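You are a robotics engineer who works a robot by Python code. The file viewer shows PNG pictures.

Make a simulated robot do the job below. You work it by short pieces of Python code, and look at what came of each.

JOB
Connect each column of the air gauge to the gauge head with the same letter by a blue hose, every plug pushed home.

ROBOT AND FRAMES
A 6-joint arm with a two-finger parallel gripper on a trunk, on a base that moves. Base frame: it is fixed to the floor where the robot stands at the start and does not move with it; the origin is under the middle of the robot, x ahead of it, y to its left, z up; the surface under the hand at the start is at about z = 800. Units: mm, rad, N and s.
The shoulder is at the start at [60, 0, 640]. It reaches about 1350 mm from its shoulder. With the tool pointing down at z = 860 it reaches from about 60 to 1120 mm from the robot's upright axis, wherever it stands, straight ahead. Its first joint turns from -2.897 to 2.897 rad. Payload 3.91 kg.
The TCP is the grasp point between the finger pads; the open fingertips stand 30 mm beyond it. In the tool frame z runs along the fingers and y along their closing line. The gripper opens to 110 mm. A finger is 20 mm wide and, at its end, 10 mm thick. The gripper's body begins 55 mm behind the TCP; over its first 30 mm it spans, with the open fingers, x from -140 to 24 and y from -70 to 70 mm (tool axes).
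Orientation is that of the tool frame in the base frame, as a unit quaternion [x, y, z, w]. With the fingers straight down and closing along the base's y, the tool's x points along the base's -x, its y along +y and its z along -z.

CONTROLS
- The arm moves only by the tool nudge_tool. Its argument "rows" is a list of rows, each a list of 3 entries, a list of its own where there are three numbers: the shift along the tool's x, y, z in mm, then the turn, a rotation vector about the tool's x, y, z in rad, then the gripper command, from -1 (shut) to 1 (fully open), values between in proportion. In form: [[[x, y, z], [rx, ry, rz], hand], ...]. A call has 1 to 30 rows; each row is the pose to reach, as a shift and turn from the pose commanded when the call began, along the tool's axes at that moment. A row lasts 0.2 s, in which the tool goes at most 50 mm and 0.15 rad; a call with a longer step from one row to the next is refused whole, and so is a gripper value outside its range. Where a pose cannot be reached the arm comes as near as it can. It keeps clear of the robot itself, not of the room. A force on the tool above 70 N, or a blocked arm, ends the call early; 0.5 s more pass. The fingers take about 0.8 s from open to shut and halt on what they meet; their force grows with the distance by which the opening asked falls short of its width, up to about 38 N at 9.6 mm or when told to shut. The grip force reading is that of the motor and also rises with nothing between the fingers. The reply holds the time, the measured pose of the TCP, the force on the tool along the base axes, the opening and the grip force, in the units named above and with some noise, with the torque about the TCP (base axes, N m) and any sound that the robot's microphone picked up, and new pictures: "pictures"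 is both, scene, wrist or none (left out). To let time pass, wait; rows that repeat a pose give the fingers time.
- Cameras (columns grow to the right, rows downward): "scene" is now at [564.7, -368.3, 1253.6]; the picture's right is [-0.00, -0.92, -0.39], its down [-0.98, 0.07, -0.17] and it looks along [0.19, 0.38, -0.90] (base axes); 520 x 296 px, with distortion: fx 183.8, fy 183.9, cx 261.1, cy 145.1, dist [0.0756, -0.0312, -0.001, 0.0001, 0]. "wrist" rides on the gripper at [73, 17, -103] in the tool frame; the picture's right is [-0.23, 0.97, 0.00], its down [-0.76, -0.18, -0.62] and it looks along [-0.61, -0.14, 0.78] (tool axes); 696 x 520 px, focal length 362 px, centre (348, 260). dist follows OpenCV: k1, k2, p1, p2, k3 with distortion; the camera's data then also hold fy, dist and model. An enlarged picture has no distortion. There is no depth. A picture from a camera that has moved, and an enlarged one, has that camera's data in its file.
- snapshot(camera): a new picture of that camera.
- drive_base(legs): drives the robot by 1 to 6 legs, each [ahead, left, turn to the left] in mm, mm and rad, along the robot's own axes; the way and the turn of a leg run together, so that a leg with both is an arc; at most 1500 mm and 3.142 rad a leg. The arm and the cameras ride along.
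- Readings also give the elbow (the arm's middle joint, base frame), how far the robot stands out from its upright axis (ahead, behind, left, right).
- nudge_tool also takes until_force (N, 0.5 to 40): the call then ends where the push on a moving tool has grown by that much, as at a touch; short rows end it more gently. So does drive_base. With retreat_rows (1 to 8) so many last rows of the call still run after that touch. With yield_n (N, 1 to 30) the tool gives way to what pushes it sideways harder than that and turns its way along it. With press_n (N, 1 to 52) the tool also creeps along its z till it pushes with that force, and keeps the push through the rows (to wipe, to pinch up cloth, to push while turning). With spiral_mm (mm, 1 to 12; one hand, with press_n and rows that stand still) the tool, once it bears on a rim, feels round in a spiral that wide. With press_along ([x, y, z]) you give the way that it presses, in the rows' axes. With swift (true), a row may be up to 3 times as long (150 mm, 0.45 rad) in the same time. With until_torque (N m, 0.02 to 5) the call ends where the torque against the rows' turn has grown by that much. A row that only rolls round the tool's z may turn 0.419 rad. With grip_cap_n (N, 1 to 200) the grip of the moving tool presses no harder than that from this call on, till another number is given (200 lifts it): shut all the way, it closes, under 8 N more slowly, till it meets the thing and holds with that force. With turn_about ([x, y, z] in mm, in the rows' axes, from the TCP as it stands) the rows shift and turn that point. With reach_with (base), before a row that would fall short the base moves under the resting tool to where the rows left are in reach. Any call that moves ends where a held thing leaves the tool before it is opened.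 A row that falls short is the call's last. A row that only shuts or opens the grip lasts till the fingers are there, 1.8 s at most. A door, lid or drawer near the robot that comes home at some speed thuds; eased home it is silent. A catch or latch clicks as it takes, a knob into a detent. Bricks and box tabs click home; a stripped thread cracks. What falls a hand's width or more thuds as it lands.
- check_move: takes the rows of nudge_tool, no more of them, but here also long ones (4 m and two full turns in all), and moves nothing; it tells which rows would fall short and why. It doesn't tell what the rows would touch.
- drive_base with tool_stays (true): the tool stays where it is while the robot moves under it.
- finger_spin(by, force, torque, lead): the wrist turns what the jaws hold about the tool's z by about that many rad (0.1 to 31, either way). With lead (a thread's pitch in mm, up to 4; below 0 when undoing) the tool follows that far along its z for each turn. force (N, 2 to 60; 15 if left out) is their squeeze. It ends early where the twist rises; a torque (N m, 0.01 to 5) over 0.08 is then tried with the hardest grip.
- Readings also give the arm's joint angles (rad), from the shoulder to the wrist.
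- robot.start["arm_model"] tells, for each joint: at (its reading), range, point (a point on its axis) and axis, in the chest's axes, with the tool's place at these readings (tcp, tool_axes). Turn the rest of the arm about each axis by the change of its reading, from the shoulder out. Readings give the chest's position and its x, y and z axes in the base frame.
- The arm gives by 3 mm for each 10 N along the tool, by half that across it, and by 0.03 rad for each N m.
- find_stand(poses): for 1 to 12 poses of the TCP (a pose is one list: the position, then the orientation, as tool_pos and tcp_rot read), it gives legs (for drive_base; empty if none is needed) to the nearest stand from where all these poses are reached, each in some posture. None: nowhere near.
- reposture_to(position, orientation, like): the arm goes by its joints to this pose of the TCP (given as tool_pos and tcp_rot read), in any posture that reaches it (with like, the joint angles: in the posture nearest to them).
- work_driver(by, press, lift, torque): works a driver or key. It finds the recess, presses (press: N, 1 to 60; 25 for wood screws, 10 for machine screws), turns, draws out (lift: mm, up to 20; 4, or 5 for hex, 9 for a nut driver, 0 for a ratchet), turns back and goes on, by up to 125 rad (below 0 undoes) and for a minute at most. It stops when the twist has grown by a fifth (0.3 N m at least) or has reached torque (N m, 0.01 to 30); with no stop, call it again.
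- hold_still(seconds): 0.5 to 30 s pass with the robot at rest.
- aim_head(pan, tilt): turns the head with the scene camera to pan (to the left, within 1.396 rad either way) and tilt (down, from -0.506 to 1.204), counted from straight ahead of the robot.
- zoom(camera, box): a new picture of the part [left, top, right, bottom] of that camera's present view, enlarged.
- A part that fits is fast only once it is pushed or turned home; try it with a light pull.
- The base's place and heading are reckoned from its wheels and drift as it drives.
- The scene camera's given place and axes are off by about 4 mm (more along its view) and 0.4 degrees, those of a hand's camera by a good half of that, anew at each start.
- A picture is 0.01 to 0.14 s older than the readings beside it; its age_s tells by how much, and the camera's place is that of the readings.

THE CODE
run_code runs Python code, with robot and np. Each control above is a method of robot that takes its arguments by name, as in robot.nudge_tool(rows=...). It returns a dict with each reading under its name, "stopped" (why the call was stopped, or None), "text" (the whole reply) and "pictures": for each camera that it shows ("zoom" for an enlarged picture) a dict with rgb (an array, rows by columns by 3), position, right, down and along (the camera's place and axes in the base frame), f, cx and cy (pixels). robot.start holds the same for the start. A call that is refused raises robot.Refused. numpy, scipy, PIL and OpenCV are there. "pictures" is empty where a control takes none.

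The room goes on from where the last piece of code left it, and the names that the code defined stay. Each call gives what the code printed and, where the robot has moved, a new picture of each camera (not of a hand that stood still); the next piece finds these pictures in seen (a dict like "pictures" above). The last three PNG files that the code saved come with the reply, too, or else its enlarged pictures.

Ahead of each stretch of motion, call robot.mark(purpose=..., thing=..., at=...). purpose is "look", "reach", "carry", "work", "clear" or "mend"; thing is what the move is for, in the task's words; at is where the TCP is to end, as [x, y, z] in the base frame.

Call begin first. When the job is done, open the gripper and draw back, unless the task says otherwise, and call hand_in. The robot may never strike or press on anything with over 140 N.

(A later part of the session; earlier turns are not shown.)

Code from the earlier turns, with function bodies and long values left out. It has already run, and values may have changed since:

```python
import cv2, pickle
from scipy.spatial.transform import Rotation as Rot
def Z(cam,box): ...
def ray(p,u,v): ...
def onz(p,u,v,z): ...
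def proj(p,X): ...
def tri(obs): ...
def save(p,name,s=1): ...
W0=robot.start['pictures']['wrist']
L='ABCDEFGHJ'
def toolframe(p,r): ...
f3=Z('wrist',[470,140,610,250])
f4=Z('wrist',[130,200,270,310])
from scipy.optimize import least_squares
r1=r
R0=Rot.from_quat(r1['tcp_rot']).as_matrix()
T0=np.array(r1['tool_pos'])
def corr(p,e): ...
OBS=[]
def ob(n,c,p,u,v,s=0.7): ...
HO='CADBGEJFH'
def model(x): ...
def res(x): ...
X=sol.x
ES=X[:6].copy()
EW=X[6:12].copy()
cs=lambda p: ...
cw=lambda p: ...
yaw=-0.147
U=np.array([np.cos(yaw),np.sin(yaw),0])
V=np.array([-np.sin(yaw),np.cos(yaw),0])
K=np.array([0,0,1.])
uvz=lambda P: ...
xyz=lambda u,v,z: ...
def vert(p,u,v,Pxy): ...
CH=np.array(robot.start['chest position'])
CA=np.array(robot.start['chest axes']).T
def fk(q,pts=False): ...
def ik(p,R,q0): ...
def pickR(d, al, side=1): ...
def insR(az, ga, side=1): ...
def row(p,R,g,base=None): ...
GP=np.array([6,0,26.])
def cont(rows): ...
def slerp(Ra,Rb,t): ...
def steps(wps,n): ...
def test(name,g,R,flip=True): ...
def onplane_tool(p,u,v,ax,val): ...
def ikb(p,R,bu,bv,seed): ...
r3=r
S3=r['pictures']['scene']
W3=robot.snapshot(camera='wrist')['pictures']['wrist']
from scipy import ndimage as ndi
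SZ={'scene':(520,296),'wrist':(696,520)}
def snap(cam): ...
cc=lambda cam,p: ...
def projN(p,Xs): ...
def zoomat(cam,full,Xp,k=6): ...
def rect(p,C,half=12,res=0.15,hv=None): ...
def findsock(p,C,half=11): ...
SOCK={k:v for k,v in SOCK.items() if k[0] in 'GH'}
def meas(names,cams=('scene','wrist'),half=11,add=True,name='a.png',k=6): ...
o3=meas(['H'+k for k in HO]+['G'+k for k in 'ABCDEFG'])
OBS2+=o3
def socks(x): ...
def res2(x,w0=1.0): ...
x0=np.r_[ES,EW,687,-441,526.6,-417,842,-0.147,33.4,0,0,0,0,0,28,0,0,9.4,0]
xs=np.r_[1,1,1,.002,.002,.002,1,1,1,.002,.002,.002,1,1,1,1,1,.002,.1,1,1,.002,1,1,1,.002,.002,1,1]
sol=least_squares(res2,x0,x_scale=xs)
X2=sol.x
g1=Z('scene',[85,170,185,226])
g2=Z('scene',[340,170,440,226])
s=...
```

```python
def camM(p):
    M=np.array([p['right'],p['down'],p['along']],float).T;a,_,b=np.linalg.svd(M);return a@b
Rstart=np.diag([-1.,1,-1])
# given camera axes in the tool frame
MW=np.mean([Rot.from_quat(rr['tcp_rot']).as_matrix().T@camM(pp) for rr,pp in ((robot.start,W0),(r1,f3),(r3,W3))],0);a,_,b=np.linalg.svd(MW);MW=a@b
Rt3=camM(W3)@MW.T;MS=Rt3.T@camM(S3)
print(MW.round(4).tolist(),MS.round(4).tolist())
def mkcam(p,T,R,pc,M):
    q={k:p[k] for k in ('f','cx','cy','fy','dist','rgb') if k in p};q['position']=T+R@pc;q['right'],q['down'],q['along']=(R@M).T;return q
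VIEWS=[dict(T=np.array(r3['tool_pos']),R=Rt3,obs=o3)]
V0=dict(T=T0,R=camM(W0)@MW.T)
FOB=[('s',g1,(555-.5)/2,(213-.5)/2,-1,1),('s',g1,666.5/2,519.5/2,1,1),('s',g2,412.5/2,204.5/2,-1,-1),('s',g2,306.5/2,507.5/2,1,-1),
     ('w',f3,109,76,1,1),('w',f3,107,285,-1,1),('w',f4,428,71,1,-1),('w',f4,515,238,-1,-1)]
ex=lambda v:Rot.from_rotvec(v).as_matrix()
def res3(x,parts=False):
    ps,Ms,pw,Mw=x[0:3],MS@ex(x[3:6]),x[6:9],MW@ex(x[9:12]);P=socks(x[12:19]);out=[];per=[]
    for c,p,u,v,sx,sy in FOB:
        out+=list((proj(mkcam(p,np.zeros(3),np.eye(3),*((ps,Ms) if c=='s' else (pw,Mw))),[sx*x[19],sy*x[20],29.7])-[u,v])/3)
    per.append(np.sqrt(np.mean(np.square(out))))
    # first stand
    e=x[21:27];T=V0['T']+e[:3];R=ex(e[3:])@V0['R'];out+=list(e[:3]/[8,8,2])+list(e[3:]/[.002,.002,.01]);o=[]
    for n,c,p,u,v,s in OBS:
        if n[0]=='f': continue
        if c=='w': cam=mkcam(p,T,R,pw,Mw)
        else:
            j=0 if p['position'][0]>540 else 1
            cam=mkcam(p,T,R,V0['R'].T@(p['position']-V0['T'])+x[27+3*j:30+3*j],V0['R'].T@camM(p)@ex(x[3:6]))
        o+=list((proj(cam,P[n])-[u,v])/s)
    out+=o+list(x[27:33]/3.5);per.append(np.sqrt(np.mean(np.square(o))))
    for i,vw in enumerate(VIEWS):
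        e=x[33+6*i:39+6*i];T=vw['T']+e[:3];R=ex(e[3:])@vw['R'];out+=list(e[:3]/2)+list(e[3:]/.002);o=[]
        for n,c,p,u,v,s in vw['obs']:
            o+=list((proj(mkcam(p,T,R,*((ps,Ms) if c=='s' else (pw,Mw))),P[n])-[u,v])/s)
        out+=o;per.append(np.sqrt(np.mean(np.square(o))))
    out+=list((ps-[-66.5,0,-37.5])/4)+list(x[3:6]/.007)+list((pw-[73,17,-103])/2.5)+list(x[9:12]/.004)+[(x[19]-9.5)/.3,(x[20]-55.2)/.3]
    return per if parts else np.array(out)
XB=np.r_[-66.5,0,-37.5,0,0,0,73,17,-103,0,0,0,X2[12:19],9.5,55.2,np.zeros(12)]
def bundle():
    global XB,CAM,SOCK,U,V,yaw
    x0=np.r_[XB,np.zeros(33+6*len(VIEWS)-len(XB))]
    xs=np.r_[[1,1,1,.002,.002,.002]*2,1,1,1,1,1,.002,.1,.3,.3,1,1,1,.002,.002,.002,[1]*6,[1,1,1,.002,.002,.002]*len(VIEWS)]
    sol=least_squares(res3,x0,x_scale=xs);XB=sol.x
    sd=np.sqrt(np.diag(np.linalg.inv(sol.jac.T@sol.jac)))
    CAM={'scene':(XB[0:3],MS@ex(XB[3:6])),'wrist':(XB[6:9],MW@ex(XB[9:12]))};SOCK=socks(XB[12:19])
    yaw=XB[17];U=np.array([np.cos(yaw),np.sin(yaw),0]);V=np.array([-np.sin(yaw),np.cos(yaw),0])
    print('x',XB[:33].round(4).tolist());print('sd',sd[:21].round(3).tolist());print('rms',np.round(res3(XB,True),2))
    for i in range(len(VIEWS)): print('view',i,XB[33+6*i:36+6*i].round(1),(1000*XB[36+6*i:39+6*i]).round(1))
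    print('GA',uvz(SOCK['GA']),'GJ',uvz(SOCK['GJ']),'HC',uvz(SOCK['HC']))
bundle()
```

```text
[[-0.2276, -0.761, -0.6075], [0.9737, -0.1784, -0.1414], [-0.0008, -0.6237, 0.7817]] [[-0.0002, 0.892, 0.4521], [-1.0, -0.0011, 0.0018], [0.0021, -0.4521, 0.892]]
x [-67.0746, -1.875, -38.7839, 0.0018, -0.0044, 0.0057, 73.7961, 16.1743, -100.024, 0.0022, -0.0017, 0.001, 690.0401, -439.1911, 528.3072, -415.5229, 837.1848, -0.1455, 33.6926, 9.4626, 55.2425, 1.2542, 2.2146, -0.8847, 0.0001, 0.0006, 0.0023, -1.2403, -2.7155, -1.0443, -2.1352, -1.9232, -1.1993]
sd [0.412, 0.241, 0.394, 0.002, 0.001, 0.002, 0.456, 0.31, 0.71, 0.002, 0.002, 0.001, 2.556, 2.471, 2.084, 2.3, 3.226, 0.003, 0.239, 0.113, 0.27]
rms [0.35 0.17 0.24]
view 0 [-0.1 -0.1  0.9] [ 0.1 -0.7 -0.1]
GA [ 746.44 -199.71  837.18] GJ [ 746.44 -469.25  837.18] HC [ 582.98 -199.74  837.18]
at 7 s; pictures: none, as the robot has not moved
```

```python
ST={'r':r3}
def cur():
    r=ST['r'];w=snap('wrist');return np.array(r['tool_pos'],float),camM(w)@MW.T
def sync(r):
    global CH,CA
    ST['r']=r;ST['T'],ST['R']=cur();ST['q']=np.array(r['joint angles'])
    CH=np.array(r['chest position']);CA=np.array(r['chest axes']).T;a,_,b=np.linalg.svd(CA);CA=a@b
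sync(r3)
cc=lambda cam,p: mkcam(p,ST['T'],ST['R'],*CAM[cam])
def zoomat(cam,full,Xp,k=6):
    w,h=SZ[cam];f=cc(cam,full);c=proj(f,Xp)
    if (np.array(Xp)-f['position'])@f['along']<=0 or not(3<c[0]<w-3 and 3<c[1]<h-3): return None
    bw,bh=w/k,h/k;x=np.clip(c[0]-bw/2,0,w-bw);y=np.clip(c[1]-bh/2,0,h-bh)
    return Z(cam,[x,y,x+bw,y+bh])
gcmd=lambda w: float(np.clip(w/55-1,-1,1))
ang=lambda A,B: np.linalg.norm(Rot.from_matrix(A.T@B).as_rotvec())
def mkrows(dense,vmax=40,wmax=0.135,ease=True):
    # dense: list of (p,R,grip width), the first is the present pose
    s=[0]
    for a,b in zip(dense,dense[1:]): s.append(s[-1]+max(np.linalg.norm(b[0]-a[0])/vmax,ang(a[1],b[1])/wmax,1e-9))
    s=np.array(s);n=max(int(np.ceil(s[-1]+(1.6 if ease else 0))),1)
    w=np.ones(n)
    if ease and n>=4: w[0]=.5;w[-1]=.3;w[-2]=.65
    ts=np.cumsum(w)/w.sum()*s[-1];out=[]
    for t in ts:
        i=min(np.searchsorted(s,t-1e-12),len(s)-1);i=max(i,1);f=np.clip((t-s[i-1])/(s[i]-s[i-1]),0,1);a,b=dense[i-1],dense[i]
        out.append((a[0]+f*(b[0]-a[0]),slerp(a[1],b[1],f),a[2]+f*(b[2]-a[2])))
    return out
def torows(poses,base=None):
    base=base or (ST['T'],ST['R'])
    return cont([row(p,R,round(gcmd(g),3),base) for p,R,g in poses])
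def brief(r):
    keep=('t','tool_pos','wrist_force','wrist_torque','grip_width','grasp_force','joint angles','stands out')
    print('uvz',uvz(np.array(r['tool_pos'])).round(1),'F',uvz(np.array(r['wrist_force'])).round(1),'M',uvz(np.array(r['wrist_torque'])).round(2),'w',r['grip_width'],'gf',r['grasp_force'],'q',r['joint angles'],'so',r['stands out'],'stop',r['stopped'])
    known=('t:','tool_pos','tcp_rot','wrist_','grip_width','grasp_force','joint angles','elbow','robot x','stands out','chest','head pan')
    for l in r['text'].split('\n'):
        if not l.startswith(known): print('   >>',l)
def run(poses,**kw):
    base=(ST['T'],ST['R'])
    for i in range(0,len(poses),30):
        part=poses[i:i+30];r=robot.nudge_tool(rows=torows(part,base),**kw);base=part[-1][:2]
        if r['stopped']: break
    sync(r);brief(r);return r
def chk(poses):
    k=int(np.ceil(len(poses)/30));ps=poses[::-1][::k][::-1]
    print(len(poses),'rows:',robot.check_move(rows=torows(ps))['text'])
def jpath(q1,p1,R1,g0,g1,n=60,lift=0):
    # joint-space path whose ends are matched to the true poses
    qa=ST['q'];pa,Ra=fk(qa);pb,Rb=fk(q1);d=[]
    for t in np.linspace(0,1,n):
        p,R=fk(qa+(q1-qa)*t)
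        d.append((p+(1-t)*(ST['T']-pa)+t*(p1-pb),R@slerp(Ra.T@ST['R'],Rb.T@R1,t),g0+(g1-g0)*t))
    return d
def qpath(poses):
    q=ST['q'].copy();out=[]
    for p,R,g in poses: q,c=ik(p,R,q);out.append(q)
    return np.array(out)
Rp=pickR(-U,48);g=xyz(518,-146.5,806);pp=g-Rp@GP+[0,0,55]
q1,c=ik(pp,Rp,np.array([.8,.2,0,1.9,-.4,1.8,2.5]));print(q1,c)
d=jpath(q1,pp,Rp,110,28);po=mkrows(d);chk(po)
print([uvz(p[0]).round(0).tolist() for p in po[::3]])
chk(po+[(pp-[0,0,55],Rp,28)])
```

```text
[ 0.61  0.14  0.    1.88 -0.45  1.83  2.58] 6.282197109453459e-26
26 rows: every row is in reach
[[538.0, -182.0, 1193.0], [545.0, -185.0, 1150.0], [550.0, -185.0, 1108.0], [552.0, -183.0, 1066.0], [553.0, -179.0, 1026.0], [551.0, -173.0, 987.0], [547.0, -165.0, 950.0], [541.0, -156.0, 915.0], [534.0, -148.0, 886.0]]
27 rows: every row is in reach
at 7 s; pictures: scene, wrist
```

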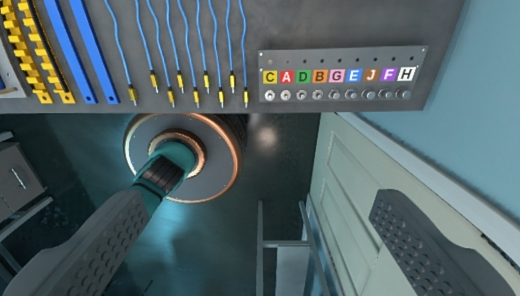

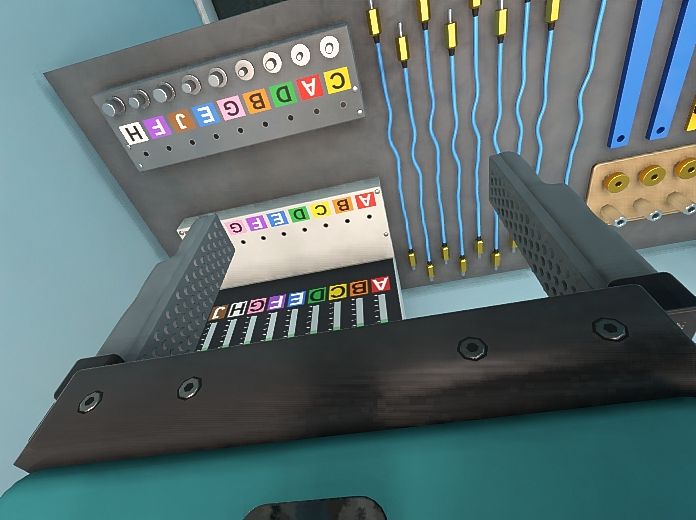

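```python
def boxpts(c,Ax,lo,hi,st=8):
    g=[np.linspace(a,b,max(2,int((b-a)/st)+1)) for a,b in zip(lo,hi)]
    P=np.stack(np.meshgrid(*g,indexing='ij'),-1).reshape(-1,3)
    on=np.any(np.isclose(P,lo)|np.isclose(P,hi),1);return np.array(c)+P[on]@np.array(Ax).T
I3=np.eye(3);tl=0.471
HA=np.array([[np.sin(tl),0,np.cos(tl)],[-np.cos(tl),0,np.sin(tl)],[0,1,0]]).T
PARTS={'body':boxpts([0,0,0],I3,[-24,-54,-85],[24,54,-55]),
 'rear':np.array([[45*np.cos(a),58*np.sin(a),z] for a in np.linspace(0,6.28,24) for z in np.arange(-85,-270,-12)]),
 'wcam':boxpts(CAM['wrist'][0],CAM['wrist'][1],[-45,-18,-28],[45,18,2]),
 'head':np.vstack([boxpts([-84.6,0,-129],HA,[20,-20,-48],[86,43,48]),[[-84.6+27*np.cos(a),y,-129+27*np.sin(a)] for a in np.linspace(0,6.28,16) for y in (-27,0,27)]])}
def fingers(w):
    return np.vstack([boxpts([0,0,0],I3,[-10,lo,z0],[10,hi,z1],4) for t,z0,z1 in ((10,3,30),(14,-55,3)) for lo,hi in ((w/2,w/2+t),(-w/2-t,-w/2))])
ZT=800.;INS=[]
def envs():
    g=uvz(SOCK['GA']);h=uvz(SOCK['HC']);zt=g[2];vl=g[1]+24;vr=g[1]-8*XB[18]-24
    E={'table':([469,-560,700],[940,1200,ZT]),'hblock':([h[0]-80,vr,700],[h[0]+21,vl,zt]),'pins':([h[0]-73,vr+12,700],[h[0]-53,vl-12,zt+18]),
       'gbase':([g[0]-46,vr,700],[g[0]+90,vl,zt]),'panel':([g[0]+84,vr,700],[935,vl,1300]),'wall':([-500,-900,0],[1200,-562,2000]),'back':([945,-900,0],[1200,1200,2000]),
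       'tray':([735,140,700],[880,320,ZT+35]),'bars':([480,135,700],[720,320,ZT+20])}
    for n in INS:
        c=uvz(SOCK[n]);E['plug'+n]=(c-[7,7,0],c+[7,7,36])
    return E
def clear(poses,thr=12,skip=()):
    out={};B=np.array([U,V,K]);E=envs()
    for i,(p,R,w) in enumerate(poses):
        for pn,P in list(PARTS.items())+[('fing',fingers(w))]:
            Q=(p+P@R.T)@B.T
            for en,(lo,hi) in E.items():
                if en in skip: continue
                d=np.maximum(np.array(lo)-Q,Q-np.array(hi));m=(np.linalg.norm(np.maximum(d,0),axis=1)+np.minimum(d.max(1),0)).min()
                if m<thr and m<out.get((pn,en),(1e9,))[0]: out[(pn,en)]=(round(float(m),1),i)
    print('clearance:',{a+'-'+b:v for (a,b),v in out.items()})
clear(po,40);clear([(pp-[0,0,55],Rp,28)],30)
robot.mark(purpose='reach',thing='front plug of the first blue hose',at=(pp-[0,0,55]).round().tolist())
r=run(po);print(ST['T']-pp,Rot.from_matrix(Rp.T@ST['R']).as_rotvec().round(4).tolist())
```

```text
clearance: {'fing-pins': (15.9, 23), 'fing-hblock': (18.9, 25)}
clearance: {'body-hblock': (9.6, 0), 'rear-hblock': (26.3, 0), 'wcam-table': (14.4, 0), 'wcam-gbase': (15.7, 0), 'fing-table': (0.4, 0), 'fing-hblock': (1.2, 0), 'fing-pins': (13.2, 0)}
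uvz [ 531.  -144.5  886.3] F [ 0.3 -0.2  0.6] M [0.01 0.01 0.01] w 27.9 gf 0.1 q [0.607, 0.131, 0.0, 1.888, -0.452, 1.829, 2.581] so [656.0, 305.0, 305.0, 429.0] stop None
   >> joints allow a turn about the tool's z of: [0.0, -5.236]
[-2.02  2.29  3.44] [0.0025, 0.0025, -0.0005]
at 13 s; pictures: scene, wrist
```

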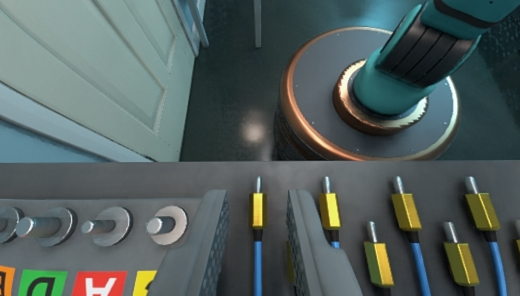

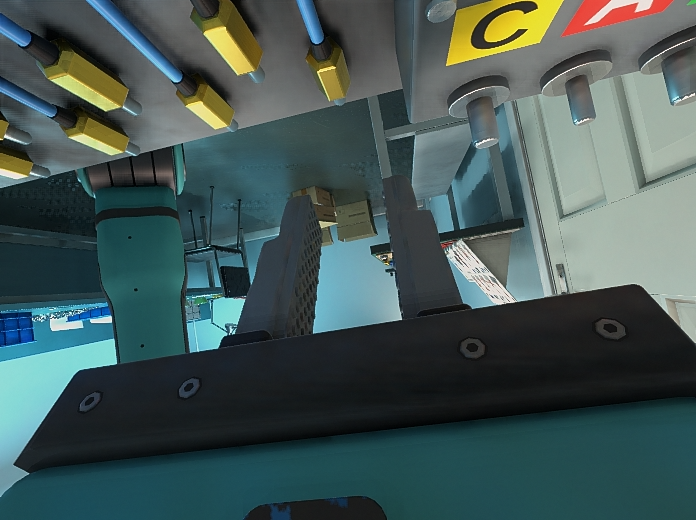

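```python
a1=Z('scene',[208,172,318,234+10]);a2=Z('wrist',[260,10,400,115])
save(a1,'a.png',2);save(a2,'b.png')
print(a1['rgb'].shape,a2['rgb'].shape)
```

```text
(295, 520, 3) (520, 696, 3)
at 13 s; pictures: a.png, b.png
```

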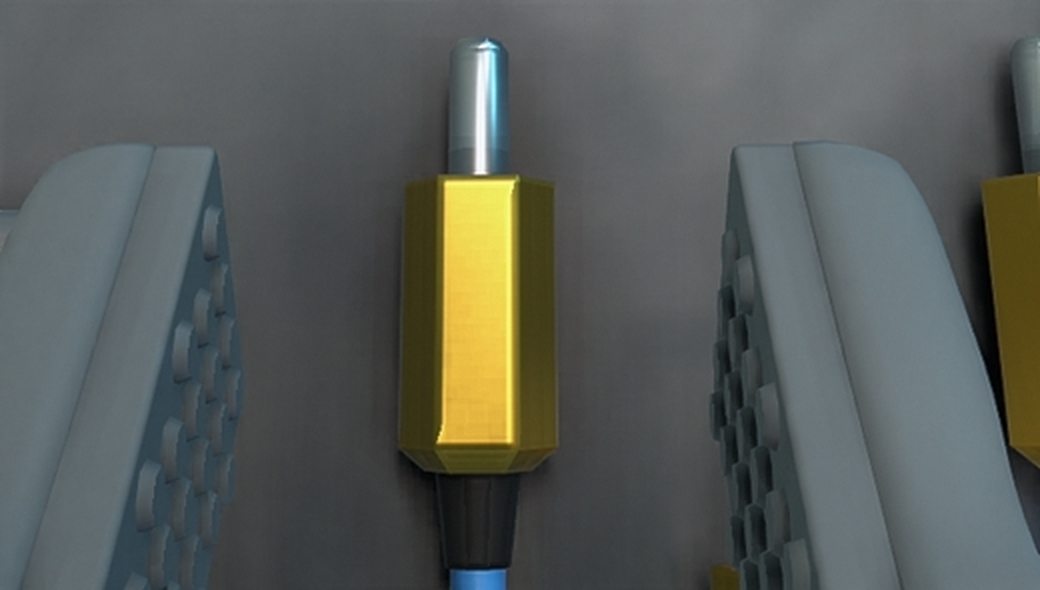

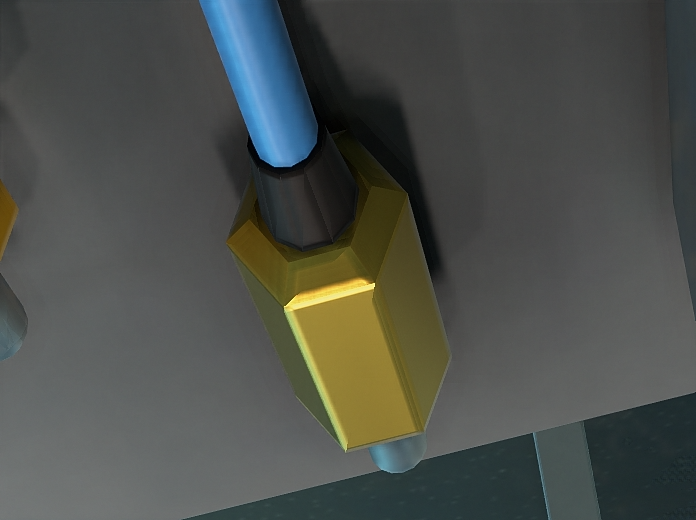

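```python
A1,A2=cc('scene',a1),cc('wrist',a2)
prs={'tf-':((440,175),(424,433)),'tf+':((519,175),(345,452)),'sf-':((406,181),(451,358)),'sf+':((554,182),(296,396)),'tr-':((438,445),(376,284)),'tr+':((516,445),(286,307)),'sr-':((398,448),(408,194)),'sr+':((559,448),(227,240))}
for k,(a,b) in prs.items():
    Xp,e=tri([(A1,(a[0]-.5)/2,(a[1]-.5)/2),(A2,*b)]);print(k,uvz(Xp),np.round(e,2))
zc=uvz(tri([(A1,202.7,90.2),(A2,451,358)])[0])[2]
for n,(u,v) in dict(tip=(479,38),tipL=(449,100),tipR=(509,100),front=(480,181),rearL=(420,470),rearR=(538,470),ferL=(436,474),ferR=(521,474),ferEndL=(444,567),ferEndR=(512,567),hoseL=(450,580),hoseR=(506,580)).items(): print(n,uvz(onz(A1,(u-.5)/2,(v-.5)/2,zc)))
```

```text
tf- [ 497.63 -149.43  813.99] [0.17 0.17]
tf+ [ 497.66 -142.01  813.94] [0.18 0.18]
sf- [ 497.45 -153.03  807.62] [0.17 0.17]
sf+ [ 497.62 -138.49  807.57] [0.27 0.27]
tr- [ 520.85 -149.41  813.79] [0.1 0.1]
tr+ [ 520.91 -142.31  813.79] [0.31 0.31]
sr- [ 521.36 -153.25  807.68] [0.22 0.22]
sr+ [ 521.42 -138.5   807.47] [0.16 0.16]
tip [ 483.43 -146.11  807.61]
tipL [ 489.61 -149.08  807.61]
tipR [ 489.64 -143.11  807.61]
front [ 497.46 -145.98  807.61]
rearL [ 523.19 -151.42  807.61]
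rearR [ 523.23 -140.61  807.61]
ferL [ 523.53 -149.95  807.61]
ferR [ 523.56 -142.17  807.61]
ferEndL [ 531.15 -149.13  807.61]
ferEndR [ 531.17 -143.03  807.61]
hoseL [ 532.19 -148.58  807.61]
hoseR [ 532.21 -143.57  807.61]
at 13 s; pictures: none, as the robot has not moved
```

```python
from scipy.spatial import ConvexHull
def brass(rgb):
    f=cv2.GaussianBlur(rgb.astype(np.float32),(0,0),0.8);R_,G_,B_=f[...,0],f[...,1],f[...,2]
    y=(np.minimum(R_,G_)-B_)/(np.maximum(R_,G_)+15)
    m=(y>0.2)&(G_>0.55*R_)&(R_>0.7*G_)
    return ndi.binary_fill_holes(ndi.binary_opening(m,iterations=1))
def sdf(m): return (ndi.distance_transform_edt(~m)-ndi.distance_transform_edt(m)+np.where(m,.5,-.5)).astype(np.float32)
def ring(P,Rm,s,r,n=6,ph=0):
    a=np.arange(n)*2*np.pi/n+ph;return P+np.c_[r*np.cos(a),r*np.sin(a),np.full(n,s)]@Rm.T
# plug frame: origin at the front face, z toward the tip, x toward a hex corner
def bodyv(P,Rm): return np.vstack([ring(P,Rm,0,7.45),ring(P,Rm,-24,7.45),ring(P,Rm,-26,5.5)])
def tipv(P,Rm): return np.vstack([ring(P,Rm,0,3,12),ring(P,Rm,12.5,3,12),ring(P,Rm,14,1.8,12)])
def ferv(P,Rm): return np.vstack([ring(P,Rm,-26,4,12),ring(P,Rm,-34,3.1,12),ring(P,Rm,-50,2.6,12)])
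def hull(p,Vs):
    q=projN(p,Vs);return q[ConvexHull(q).vertices]
def inside(h,pts,m=0): return np.array([cv2.pointPolygonTest(h.astype(np.float32),(float(a),float(b)),True)>-m for a,b in pts])
def fing_occ(p,pts3):
    # is the ray from the camera to each point cut by a finger?
    w=ST['r']['grip_width'];o=ST['R'].T@(p['position']-ST['T']);Q=(pts3-ST['T'])@ST['R'];occ=np.zeros(len(Q),bool)
    for t in np.linspace(0.3,1.0,60):
        S=o+(Q-o)*t;occ|=(abs(S[:,0])<10.8)&(S[:,2]<30.8)&(abs(S[:,1])>w/2-1.0)&(abs(S[:,1])<w/2+np.where(S[:,2]>3,11,15))
    return occ
def fitplug(pics,P,Rm,prior,name='a.png',flat=False):
    D=[sdf(brass(p['rgb'])) for p in pics];P0,Rm0=P.copy(),Rm.copy()
    for it,sc in enumerate((3,1.5,.7,.4,.25,.2)):
        smp=[]
        for p in pics:
            Vs=bodyv(np.zeros(3),I3);q=projN(p,P+Vs@Rm.T);hv=ConvexHull(q).vertices;pts=[]
            for a,b in zip(hv,np.roll(hv,-1)):
                n=max(int(np.linalg.norm(q[a]-q[b])/4),1);pts+=[Vs[a]+(Vs[b]-Vs[a])*(k+.5)/n for k in range(n)]
            pts=np.array(pts);W=P+pts@Rm.T;uv=projN(p,W);h,w=p['rgb'].shape[:2]
            ok=(uv[:,0]>2)&(uv[:,0]<w-3)&(uv[:,1]>2)&(uv[:,1]<h-3)&~fing_occ(p,W)
            s=(p['position']-P)@Rm[:,2]
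            if s<-26: ok&=~inside(hull(p,ferv(P,Rm)),uv,3)
            if s>0: ok&=~inside(hull(p,tipv(P,Rm)),uv,3)
            smp.append(pts[ok])
        def f(x):
            Pn=P+x[:3];Rn=Rm@ex(x[3:]);out=[]
            for p,d,pts in zip(pics,D,smp):
                uv=projN(p,Pn+pts@Rn.T);e=ndi.map_coordinates(d,[uv[:,1],uv[:,0]],order=1,mode='nearest')*np.linalg.norm(P-p['position'])/p['f']
                out.append(np.sign(e)*np.sqrt(np.log1p((e/sc)**2))*min(1,sc/.25))
            out.append((Pn-P0)/prior[0]);out.append(Rot.from_matrix(Rm0.T@Rn).as_rotvec()/prior[1])
            return np.concatenate(out)
        s=least_squares(f,np.zeros(6),x_scale=[1,1,1,.05,.05,.1],diff_step=None,max_nfev=40);P=P+s.x[:3];Rm=Rm@ex(s.x[3:])
    ims=[];med=[]
    for p,d,pts in zip(pics,D,smp):
        uv=projN(p,P+pts@Rm.T);e=ndi.map_coordinates(d,[uv[:,1],uv[:,0]],order=1,mode='nearest')*np.linalg.norm(P-p['position'])/p['f'];med.append((len(e),round(float(np.mean(abs(e)<.25)),2) if len(e) else 0))
        k=2 if p['rgb'].shape[0]<400 else 590/520;im=cv2.resize(p['rgb'],None,fx=k,fy=k,interpolation=cv2.INTER_CUBIC)[:590]
        for Vs,col in ((bodyv(P,Rm),(255,0,0)),(tipv(P,Rm),(0,255,0))): cv2.polylines(im,[((hull(p,Vs)+.5)*k*8-4).astype(np.int32)],True,col,1,cv2.LINE_AA,3)
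        ims.append(im)
    if name: save(np.hstack(ims),name)
    return P,Rm,med
def plugframe(d):
    d=np.array(d,float);d/=np.linalg.norm(d);x=np.cross(K,d);x/=np.linalg.norm(x);return np.array([x,np.cross(d,x),d]).T
def plugpics(P,Rm,k=(4,4)):
    out=[]
    for cam,kk in zip(('scene','wrist'),k):
        z=zoomat(cam,snap(cam),P-9*Rm[:,2],kk)
        if z is not None: out.append(cc(cam,z))
    return out
def desc(P,Rm):
    d=uvz(Rm[:,2]);x=Rm[:,0];hx=np.cross(K,Rm[:,2]);hx/=np.linalg.norm(hx)+1e-9
    roll=(np.degrees(np.arctan2(x@np.cross(Rm[:,2],hx),x@hx))+30)%60-30
    print('plug front',uvz(P).round(2),'az',round(np.degrees(np.arctan2(d[1],d[0])),1),'pitch',round(np.degrees(np.arcsin(d[2])),1),'roll',round(roll,1))
P_=xyz(499,-147,806);Rm=plugframe(-U+.04*V)
P_,Rm,m=fitplug(plugpics(P_,Rm),P_,Rm,(5,.3));desc(P_,Rm);print(m)
```

```text
plug front [ 497.56 -145.89  806.79] az -179.5 pitch -3.7 roll 5.5
[(89, 0.51), (140, 0.52)]
at 13 s; pictures: a.png
```

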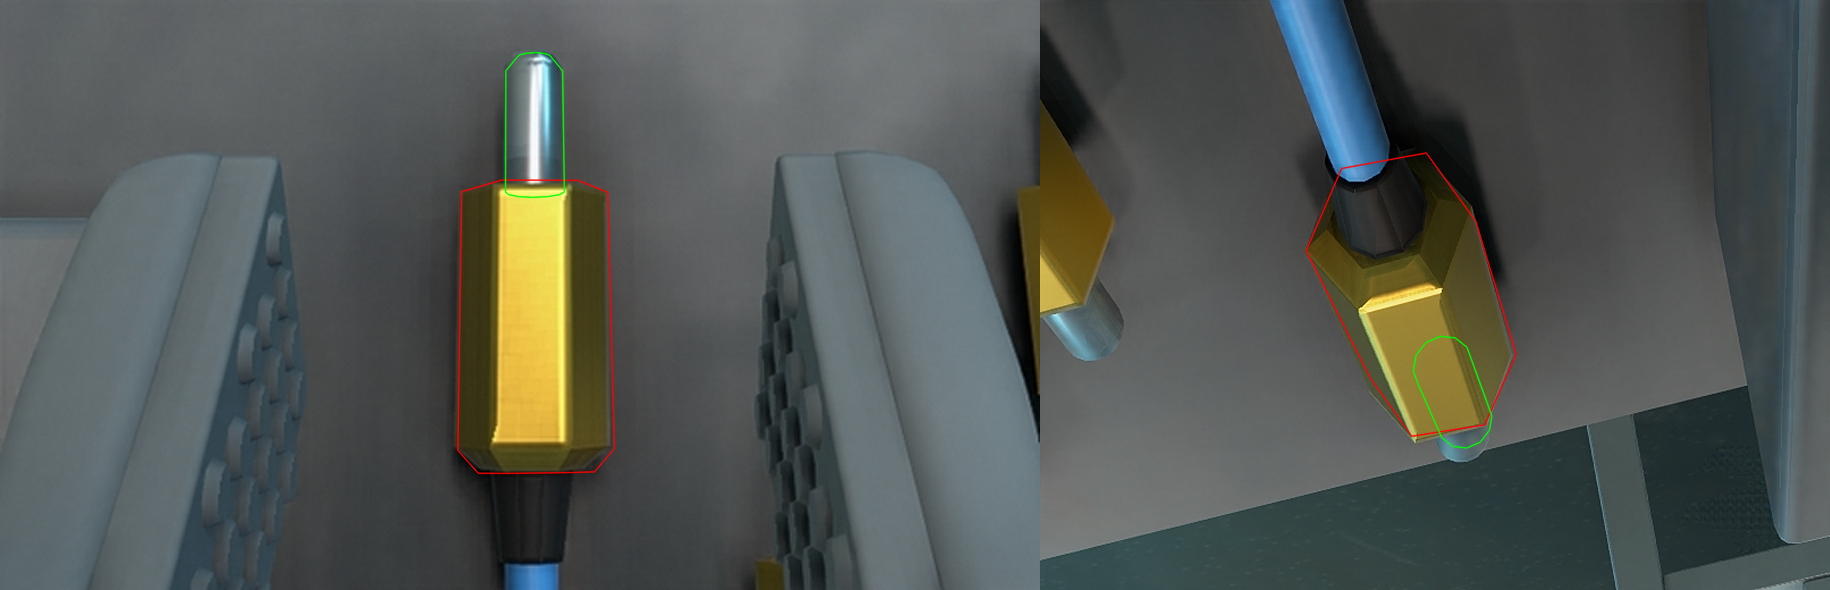

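```python
def brass(rgb):
    f=cv2.GaussianBlur(rgb.astype(np.float32),(0,0),0.7);R_,G_,B_=f[...,0],f[...,1],f[...,2]
    y=np.minimum(R_,G_)-B_
    loc=ndi.maximum_filter(y,5)
    m=(y>np.maximum(5,0.4*loc))&(G_>0.55*R_)&(R_>0.7*G_)&(y>0.09*np.maximum(R_,G_))
    return ndi.binary_fill_holes(ndi.binary_opening(m,iterations=1))
def bodyv(P,Rm): return np.vstack([ring(P,Rm,0,7.35),ring(P,Rm,-23.8,7.35),ring(P,Rm,-25.9,5.3)])
P_=xyz(499,-147,806);Rm=plugframe(-U+.04*V)
pics=plugpics(P_,Rm)
P_,Rm,m=fitplug(pics,P_,Rm,(5,.3));desc(P_,Rm);print(m)
save(np.hstack([cv2.resize((brass(p['rgb'])*255).astype(np.uint8),(int(p['rgb'].shape[1]*400/p['rgb'].shape[0]),400)) for p in pics]),'b.png')
```

```text
plug front [ 497.5  -145.6   807.37] az 180.0 pitch -0.7 roll -1.4
[(100, 0.3), (143, 0.99)]
at 13 s; pictures: a.png, b.png
```

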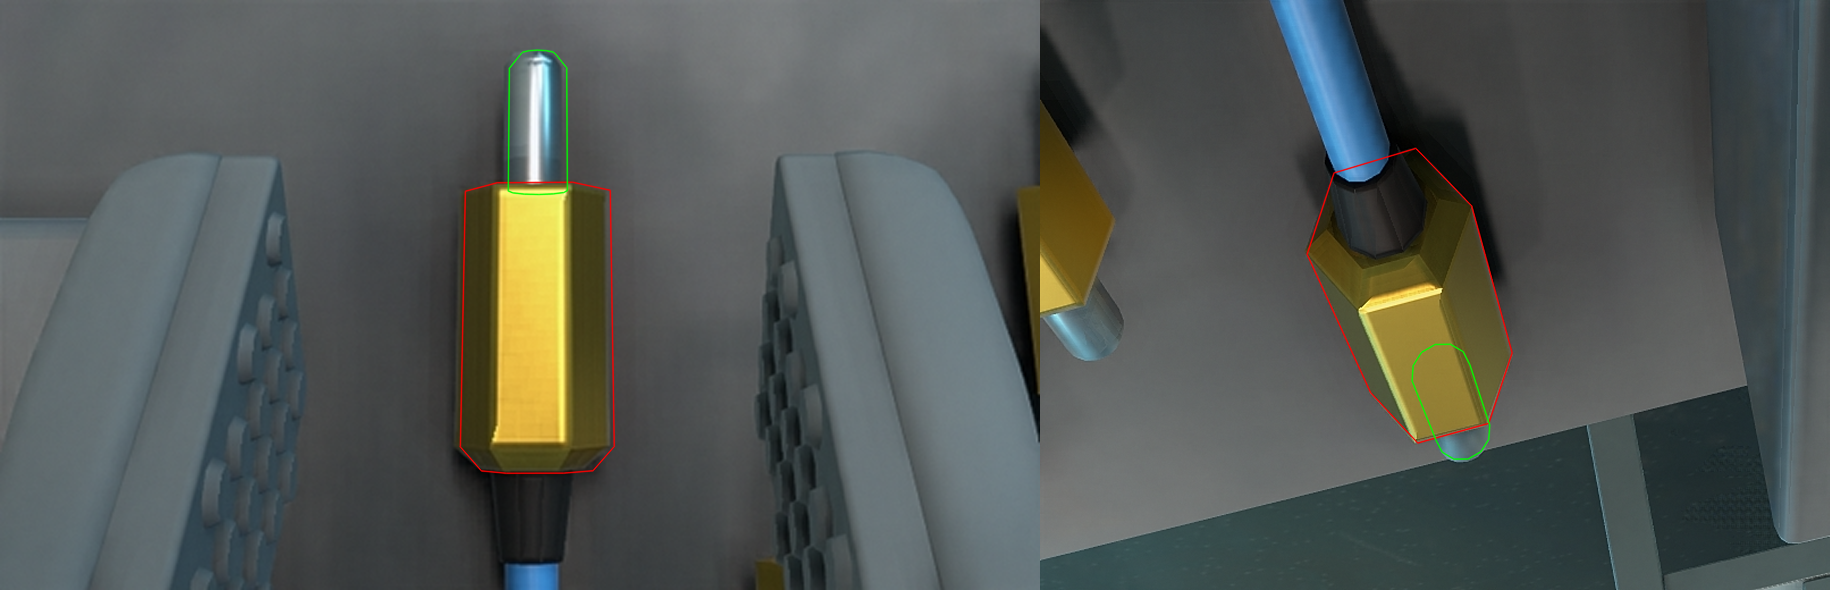

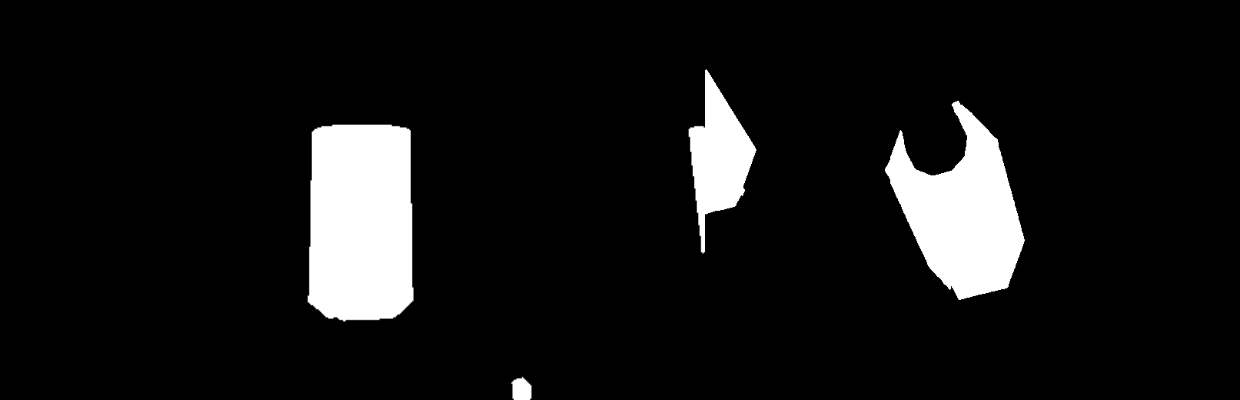

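```python
FC=np.array([10,0,30.])
def grasp_pose(P,Rm,al,s=17.5,c=0.7):
    d=Rm[:,2].copy();d[2]=0;d/=np.linalg.norm(d);R=pickR(d,al)
    g=P-s*Rm[:,2];g=g+K*(-6.4+c);return g-R@FC,R
def line(wps,g0=None):
    return [(ST['T'],ST['R'],g0 if g0 is not None else ST['r']['grip_width'])]+list(wps)
pg,Rg=grasp_pose(P_,Rm,48)
po=mkrows(line([(pg+[0,0,25],Rg,23),(pg+[0,0,6],Rg,23)]),vmax=18);clear(po+[(pg,Rg,23)])
r=run(po)
P_,Rm,m=fitplug(plugpics(P_,Rm,(3,4)),P_,Rm,(3,.1));desc(P_,Rm);print(m)
pg,Rg=grasp_pose(P_,Rm,48);print(uvz(pg-ST['T']),Rot.from_matrix(ST['R'].T@Rg).as_rotvec())
```

```text
clearance: {'fing-hblock': (4.6, 5), 'fing-table': (1.9, 5), 'body-hblock': (11.2, 5)}
uvz [ 531.3 -147.2  834.2] F [-0.1 -0.  -0.1] M [-0.    0.01 -0.03] w 22.6 gf 0.1 q [0.609, 0.169, 0.0, 1.944, -0.447, 1.749, 2.618] so [656.0, 305.0, 305.0, 429.0] stop None
   >> joints allow a turn about the tool's z of: [0.349, -5.585]
plug front [ 498.59 -146.94  805.59] az -179.9 pitch -2.2 roll 6.6
[(112, 0.88), (112, 0.38)]
[ 0.41  0.32 -6.13] [-0.01  0.    0.  ]
at 15 s; pictures: scene, wrist, a.png
```

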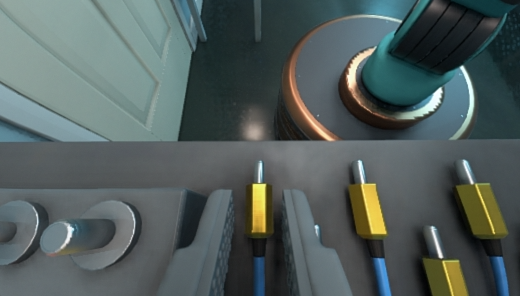

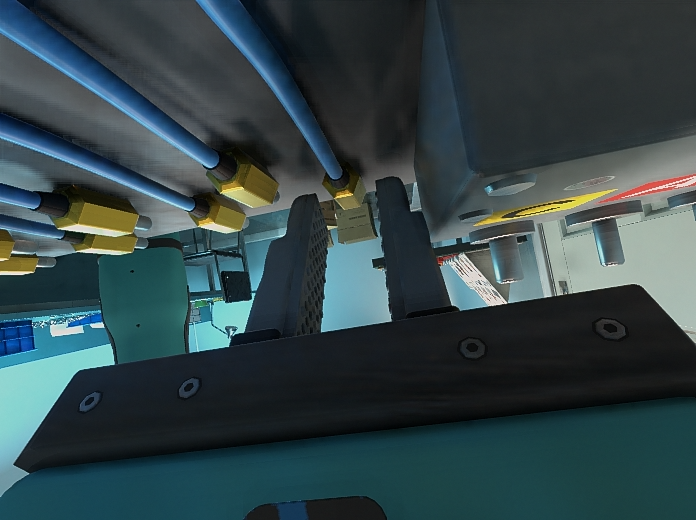

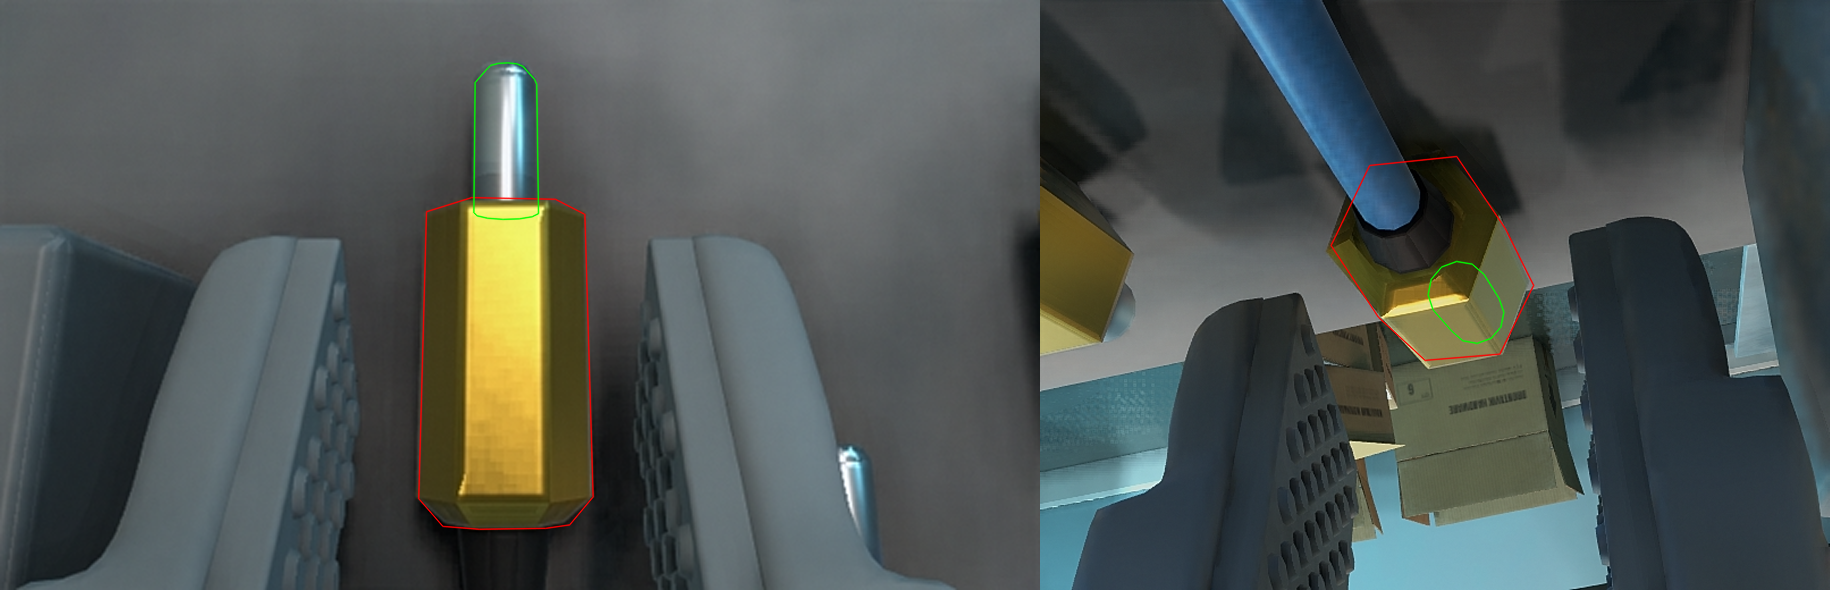

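```python
T_=ST['T'].copy();R_=ST['R'].copy()
r=run([(T_+[0,0,-dz],R_,23) for dz in (2.5,4.3,5.4,6.0)],until_force=4)
if not r['stopped']:
    r=run([(ST['T'],ST['R'],0)])
    pics=plugpics(P_,Rm,(3,4))
    P_,Rm,m=fitplug(pics,P_,Rm,(3,.1));desc(P_,Rm);print(m)
```

```text
uvz [ 532.7 -147.1  829.2] F [-0.3  0.1  0.3] M [ 0.02  0.01 -0.03] w 22.6 gf 0.0 q [0.609, 0.175, 0.0, 1.948, -0.445, 1.742, 2.623] so [657.0, 305.0, 305.0, 429.0] stop None
   >> joints allow a turn about the tool's z of: [0.349, -5.585]
uvz [ 532.7 -146.8  829.1] F [0.2 0.6 0.6] M [-0.06  0.03  0.03] w 13.5 gf 38.0 q [0.607, 0.175, 0.0, 1.95, -0.449, 1.74, 2.63] so [657.0, 305.0, 305.0, 427.0] stop None
   >> mean force: [0.59, 0.03, 0.6]
   >> joints allow a turn about the tool's z of: [0.349, -5.585]
plug front [ 498.6  -147.48  805.46] az -178.0 pitch 0.2 roll 5.6
[(43, 0.91), (68, 0.24)]
at 17 s; pictures: scene, wrist, a.png
```

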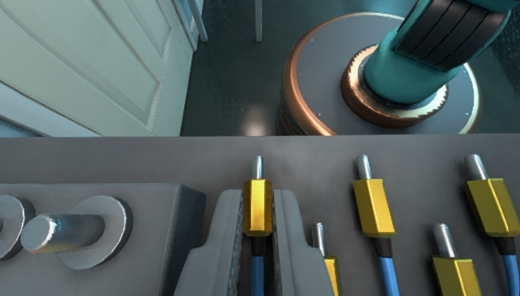

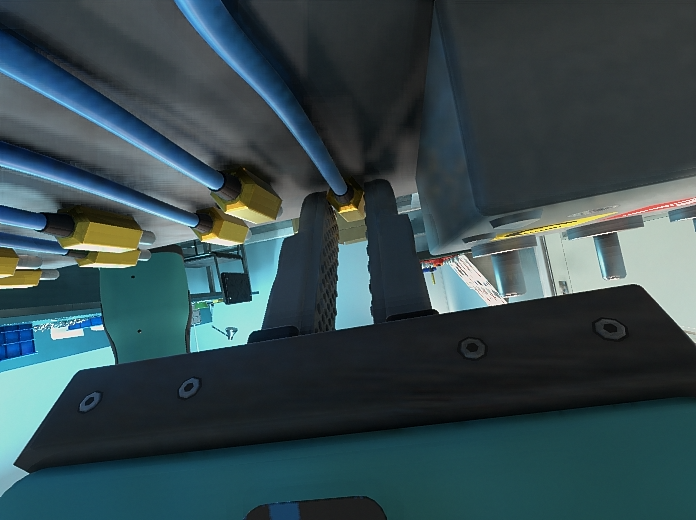

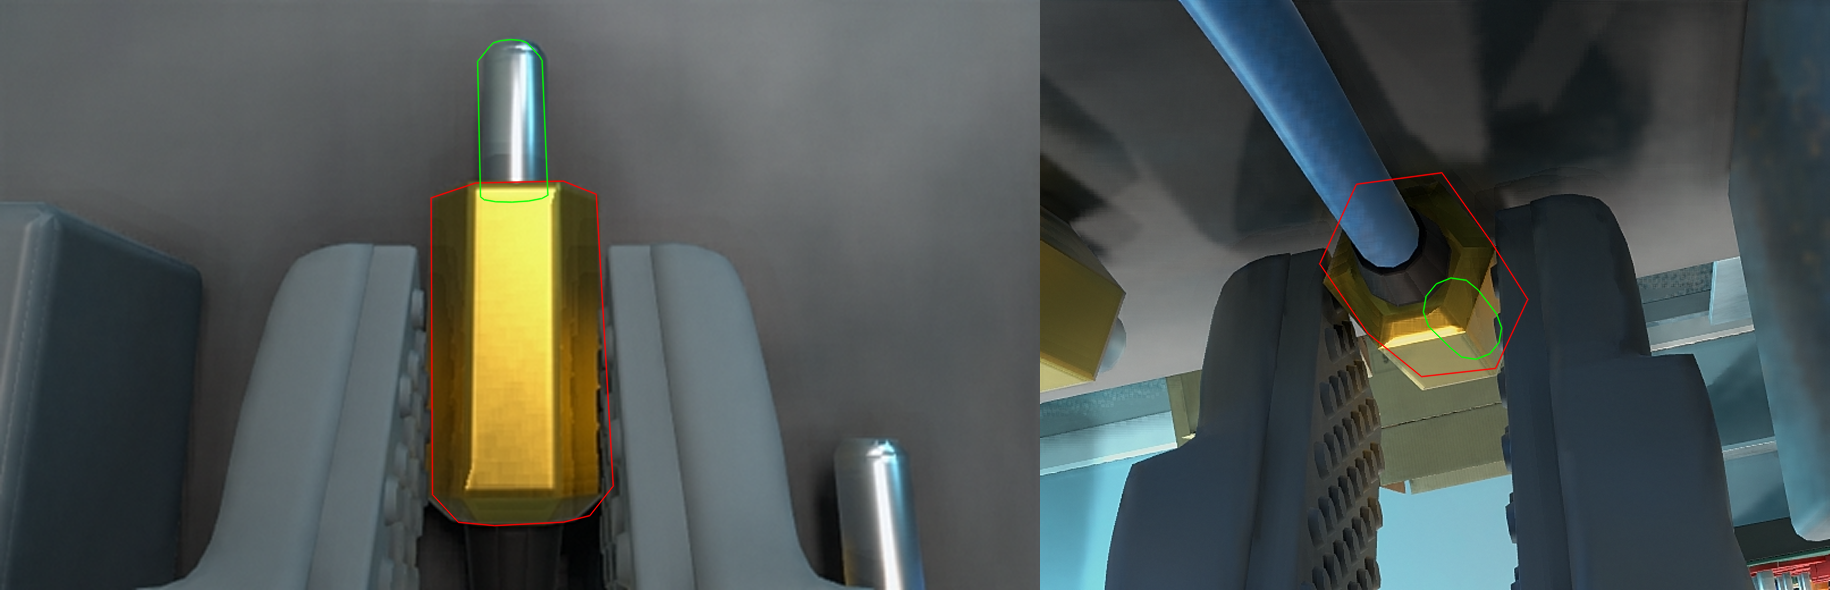

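```python
def smooth(wps,it=3,about=GP):
    W=[(p+R@about,R,g) for p,R,g in wps]
    mix=lambda a,b,t:(a[0]+t*(b[0]-a[0]),slerp(a[1],b[1],t),a[2]+t*(b[2]-a[2]))
    for _ in range(it):
        N=[W[0]]
        for i,(a,b) in enumerate(zip(W,W[1:])):
            if i>0: N.append(mix(a,b,.25))
            if i<len(W)-2: N.append(mix(a,b,.75))
        W=N+[W[-1]]
    D=[W[0]]
    for a,b in zip(W,W[1:]):
        n=max(1,int(ang(a[1],b[1])/.08)+1);D+=[mix(a,b,k/n) for k in range(1,n+1)]
    return [(p-R@about,R,g) for p,R,g in D]
def at(u,v,z,R,g=0): return (xyz(u,v,z)-R@GP,R,g)
def here(g=0): return (ST['T'],ST['R'],g)
gp=lambda: uvz(ST['T']+ST['R']@GP)
g0=gp();Ri=insR(0,42)
wp=[here(),at(g0[0],g0[1],g0[2]+70,ST['R']),at(560,-147,940,slerp(ST['R'],Ri,.5)),at(600,-147,985,Ri)]
po=mkrows(smooth(wp),vmax=25,wmax=.11);clear(po[1:]);chk(po)
robot.mark(purpose='carry',thing='first blue hose to column H',at=(SOCK['GH']+[0,0,18]-Ri@GP).round().tolist())
r=run(po)
```

```text
clearance: {}
18 rows: every row is in reach
uvz [ 577.1 -147.  1001.4] F [-0.3  0.3 -1.7] M [ 0.02  0.02 -0.02] w 13.5 gf 38.2 q [0.92, -0.218, 0.0, 2.009, 0.703, 0.984, 1.93] so [506.0, 305.0, 305.0, 436.0] stop None
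   >> joints allow a turn about the tool's z of: [1.047, -4.887]
at 21 s; pictures: scene, wrist
```

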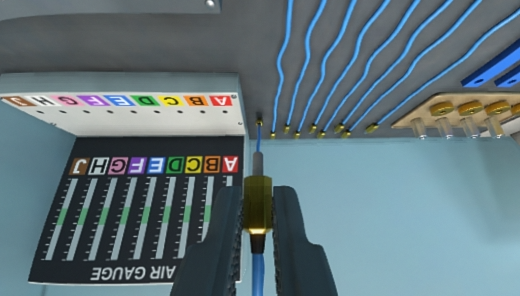

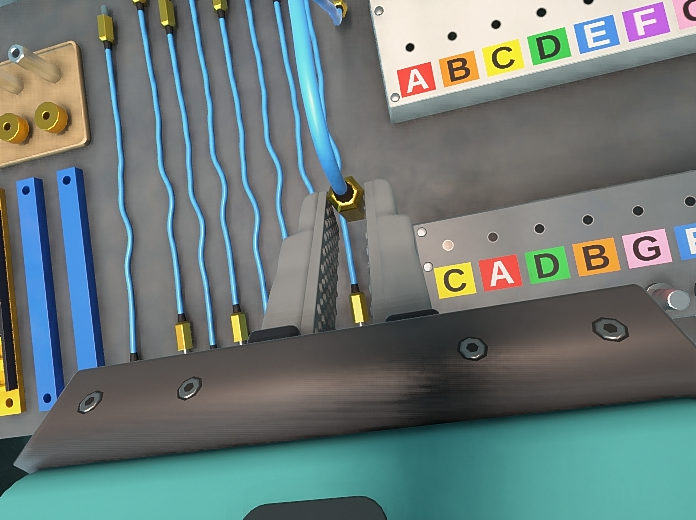

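```python
b1=Z('scene',[205,100,315,162]);b2=Z('wrist',[250,0,410,120])
save(np.hstack([cv2.resize(b1['rgb'],(1040,590)),cv2.resize(b2['rgb'],(790,590))]),'b.png')
PT=np.array([10,0,30.])+np.array([-np.sin(np.radians(48))*5.7-np.cos(np.radians(48))*17.5,0,-np.cos(np.radians(48))*5.7+np.sin(np.radians(48))*17.5])
dT=np.array([-np.cos(np.radians(48)),0,np.sin(np.radians(48))]);RT=np.array([[0,1,0],np.cross(dT,[0,1,0]),dT]).T
print(PT)
def inhand(PT,RT,prior=(2,.08),name='a.png'):
    P=ST['T']+ST['R']@PT;Rm=ST['R']@RT
    P,Rm,m=fitplug(plugpics(P,Rm,(3,5)),P,Rm,prior,name)
    PT2=ST['R'].T@(P-ST['T']);RT2=ST['R'].T@Rm;d=RT2[:,2]
    print('in hand',PT2.round(2),'gamma',round(np.degrees(np.arctan2(-d[0],d[2])),1),'side',round(np.degrees(np.arcsin(d[1])),1),'roll',round(np.degrees(np.arcsin(RT2[1,1])),1),m)
    return PT2,RT2
PT,RT=inhand(PT,RT)
```

```text
[-5.95  0.   39.19]
in hand [-6.76  0.63 41.57] gamma 43.5 side 2.2 roll -3.3 [(48, 0.56), (74, 0.96)]
at 21 s; pictures: b.png, a.png
```

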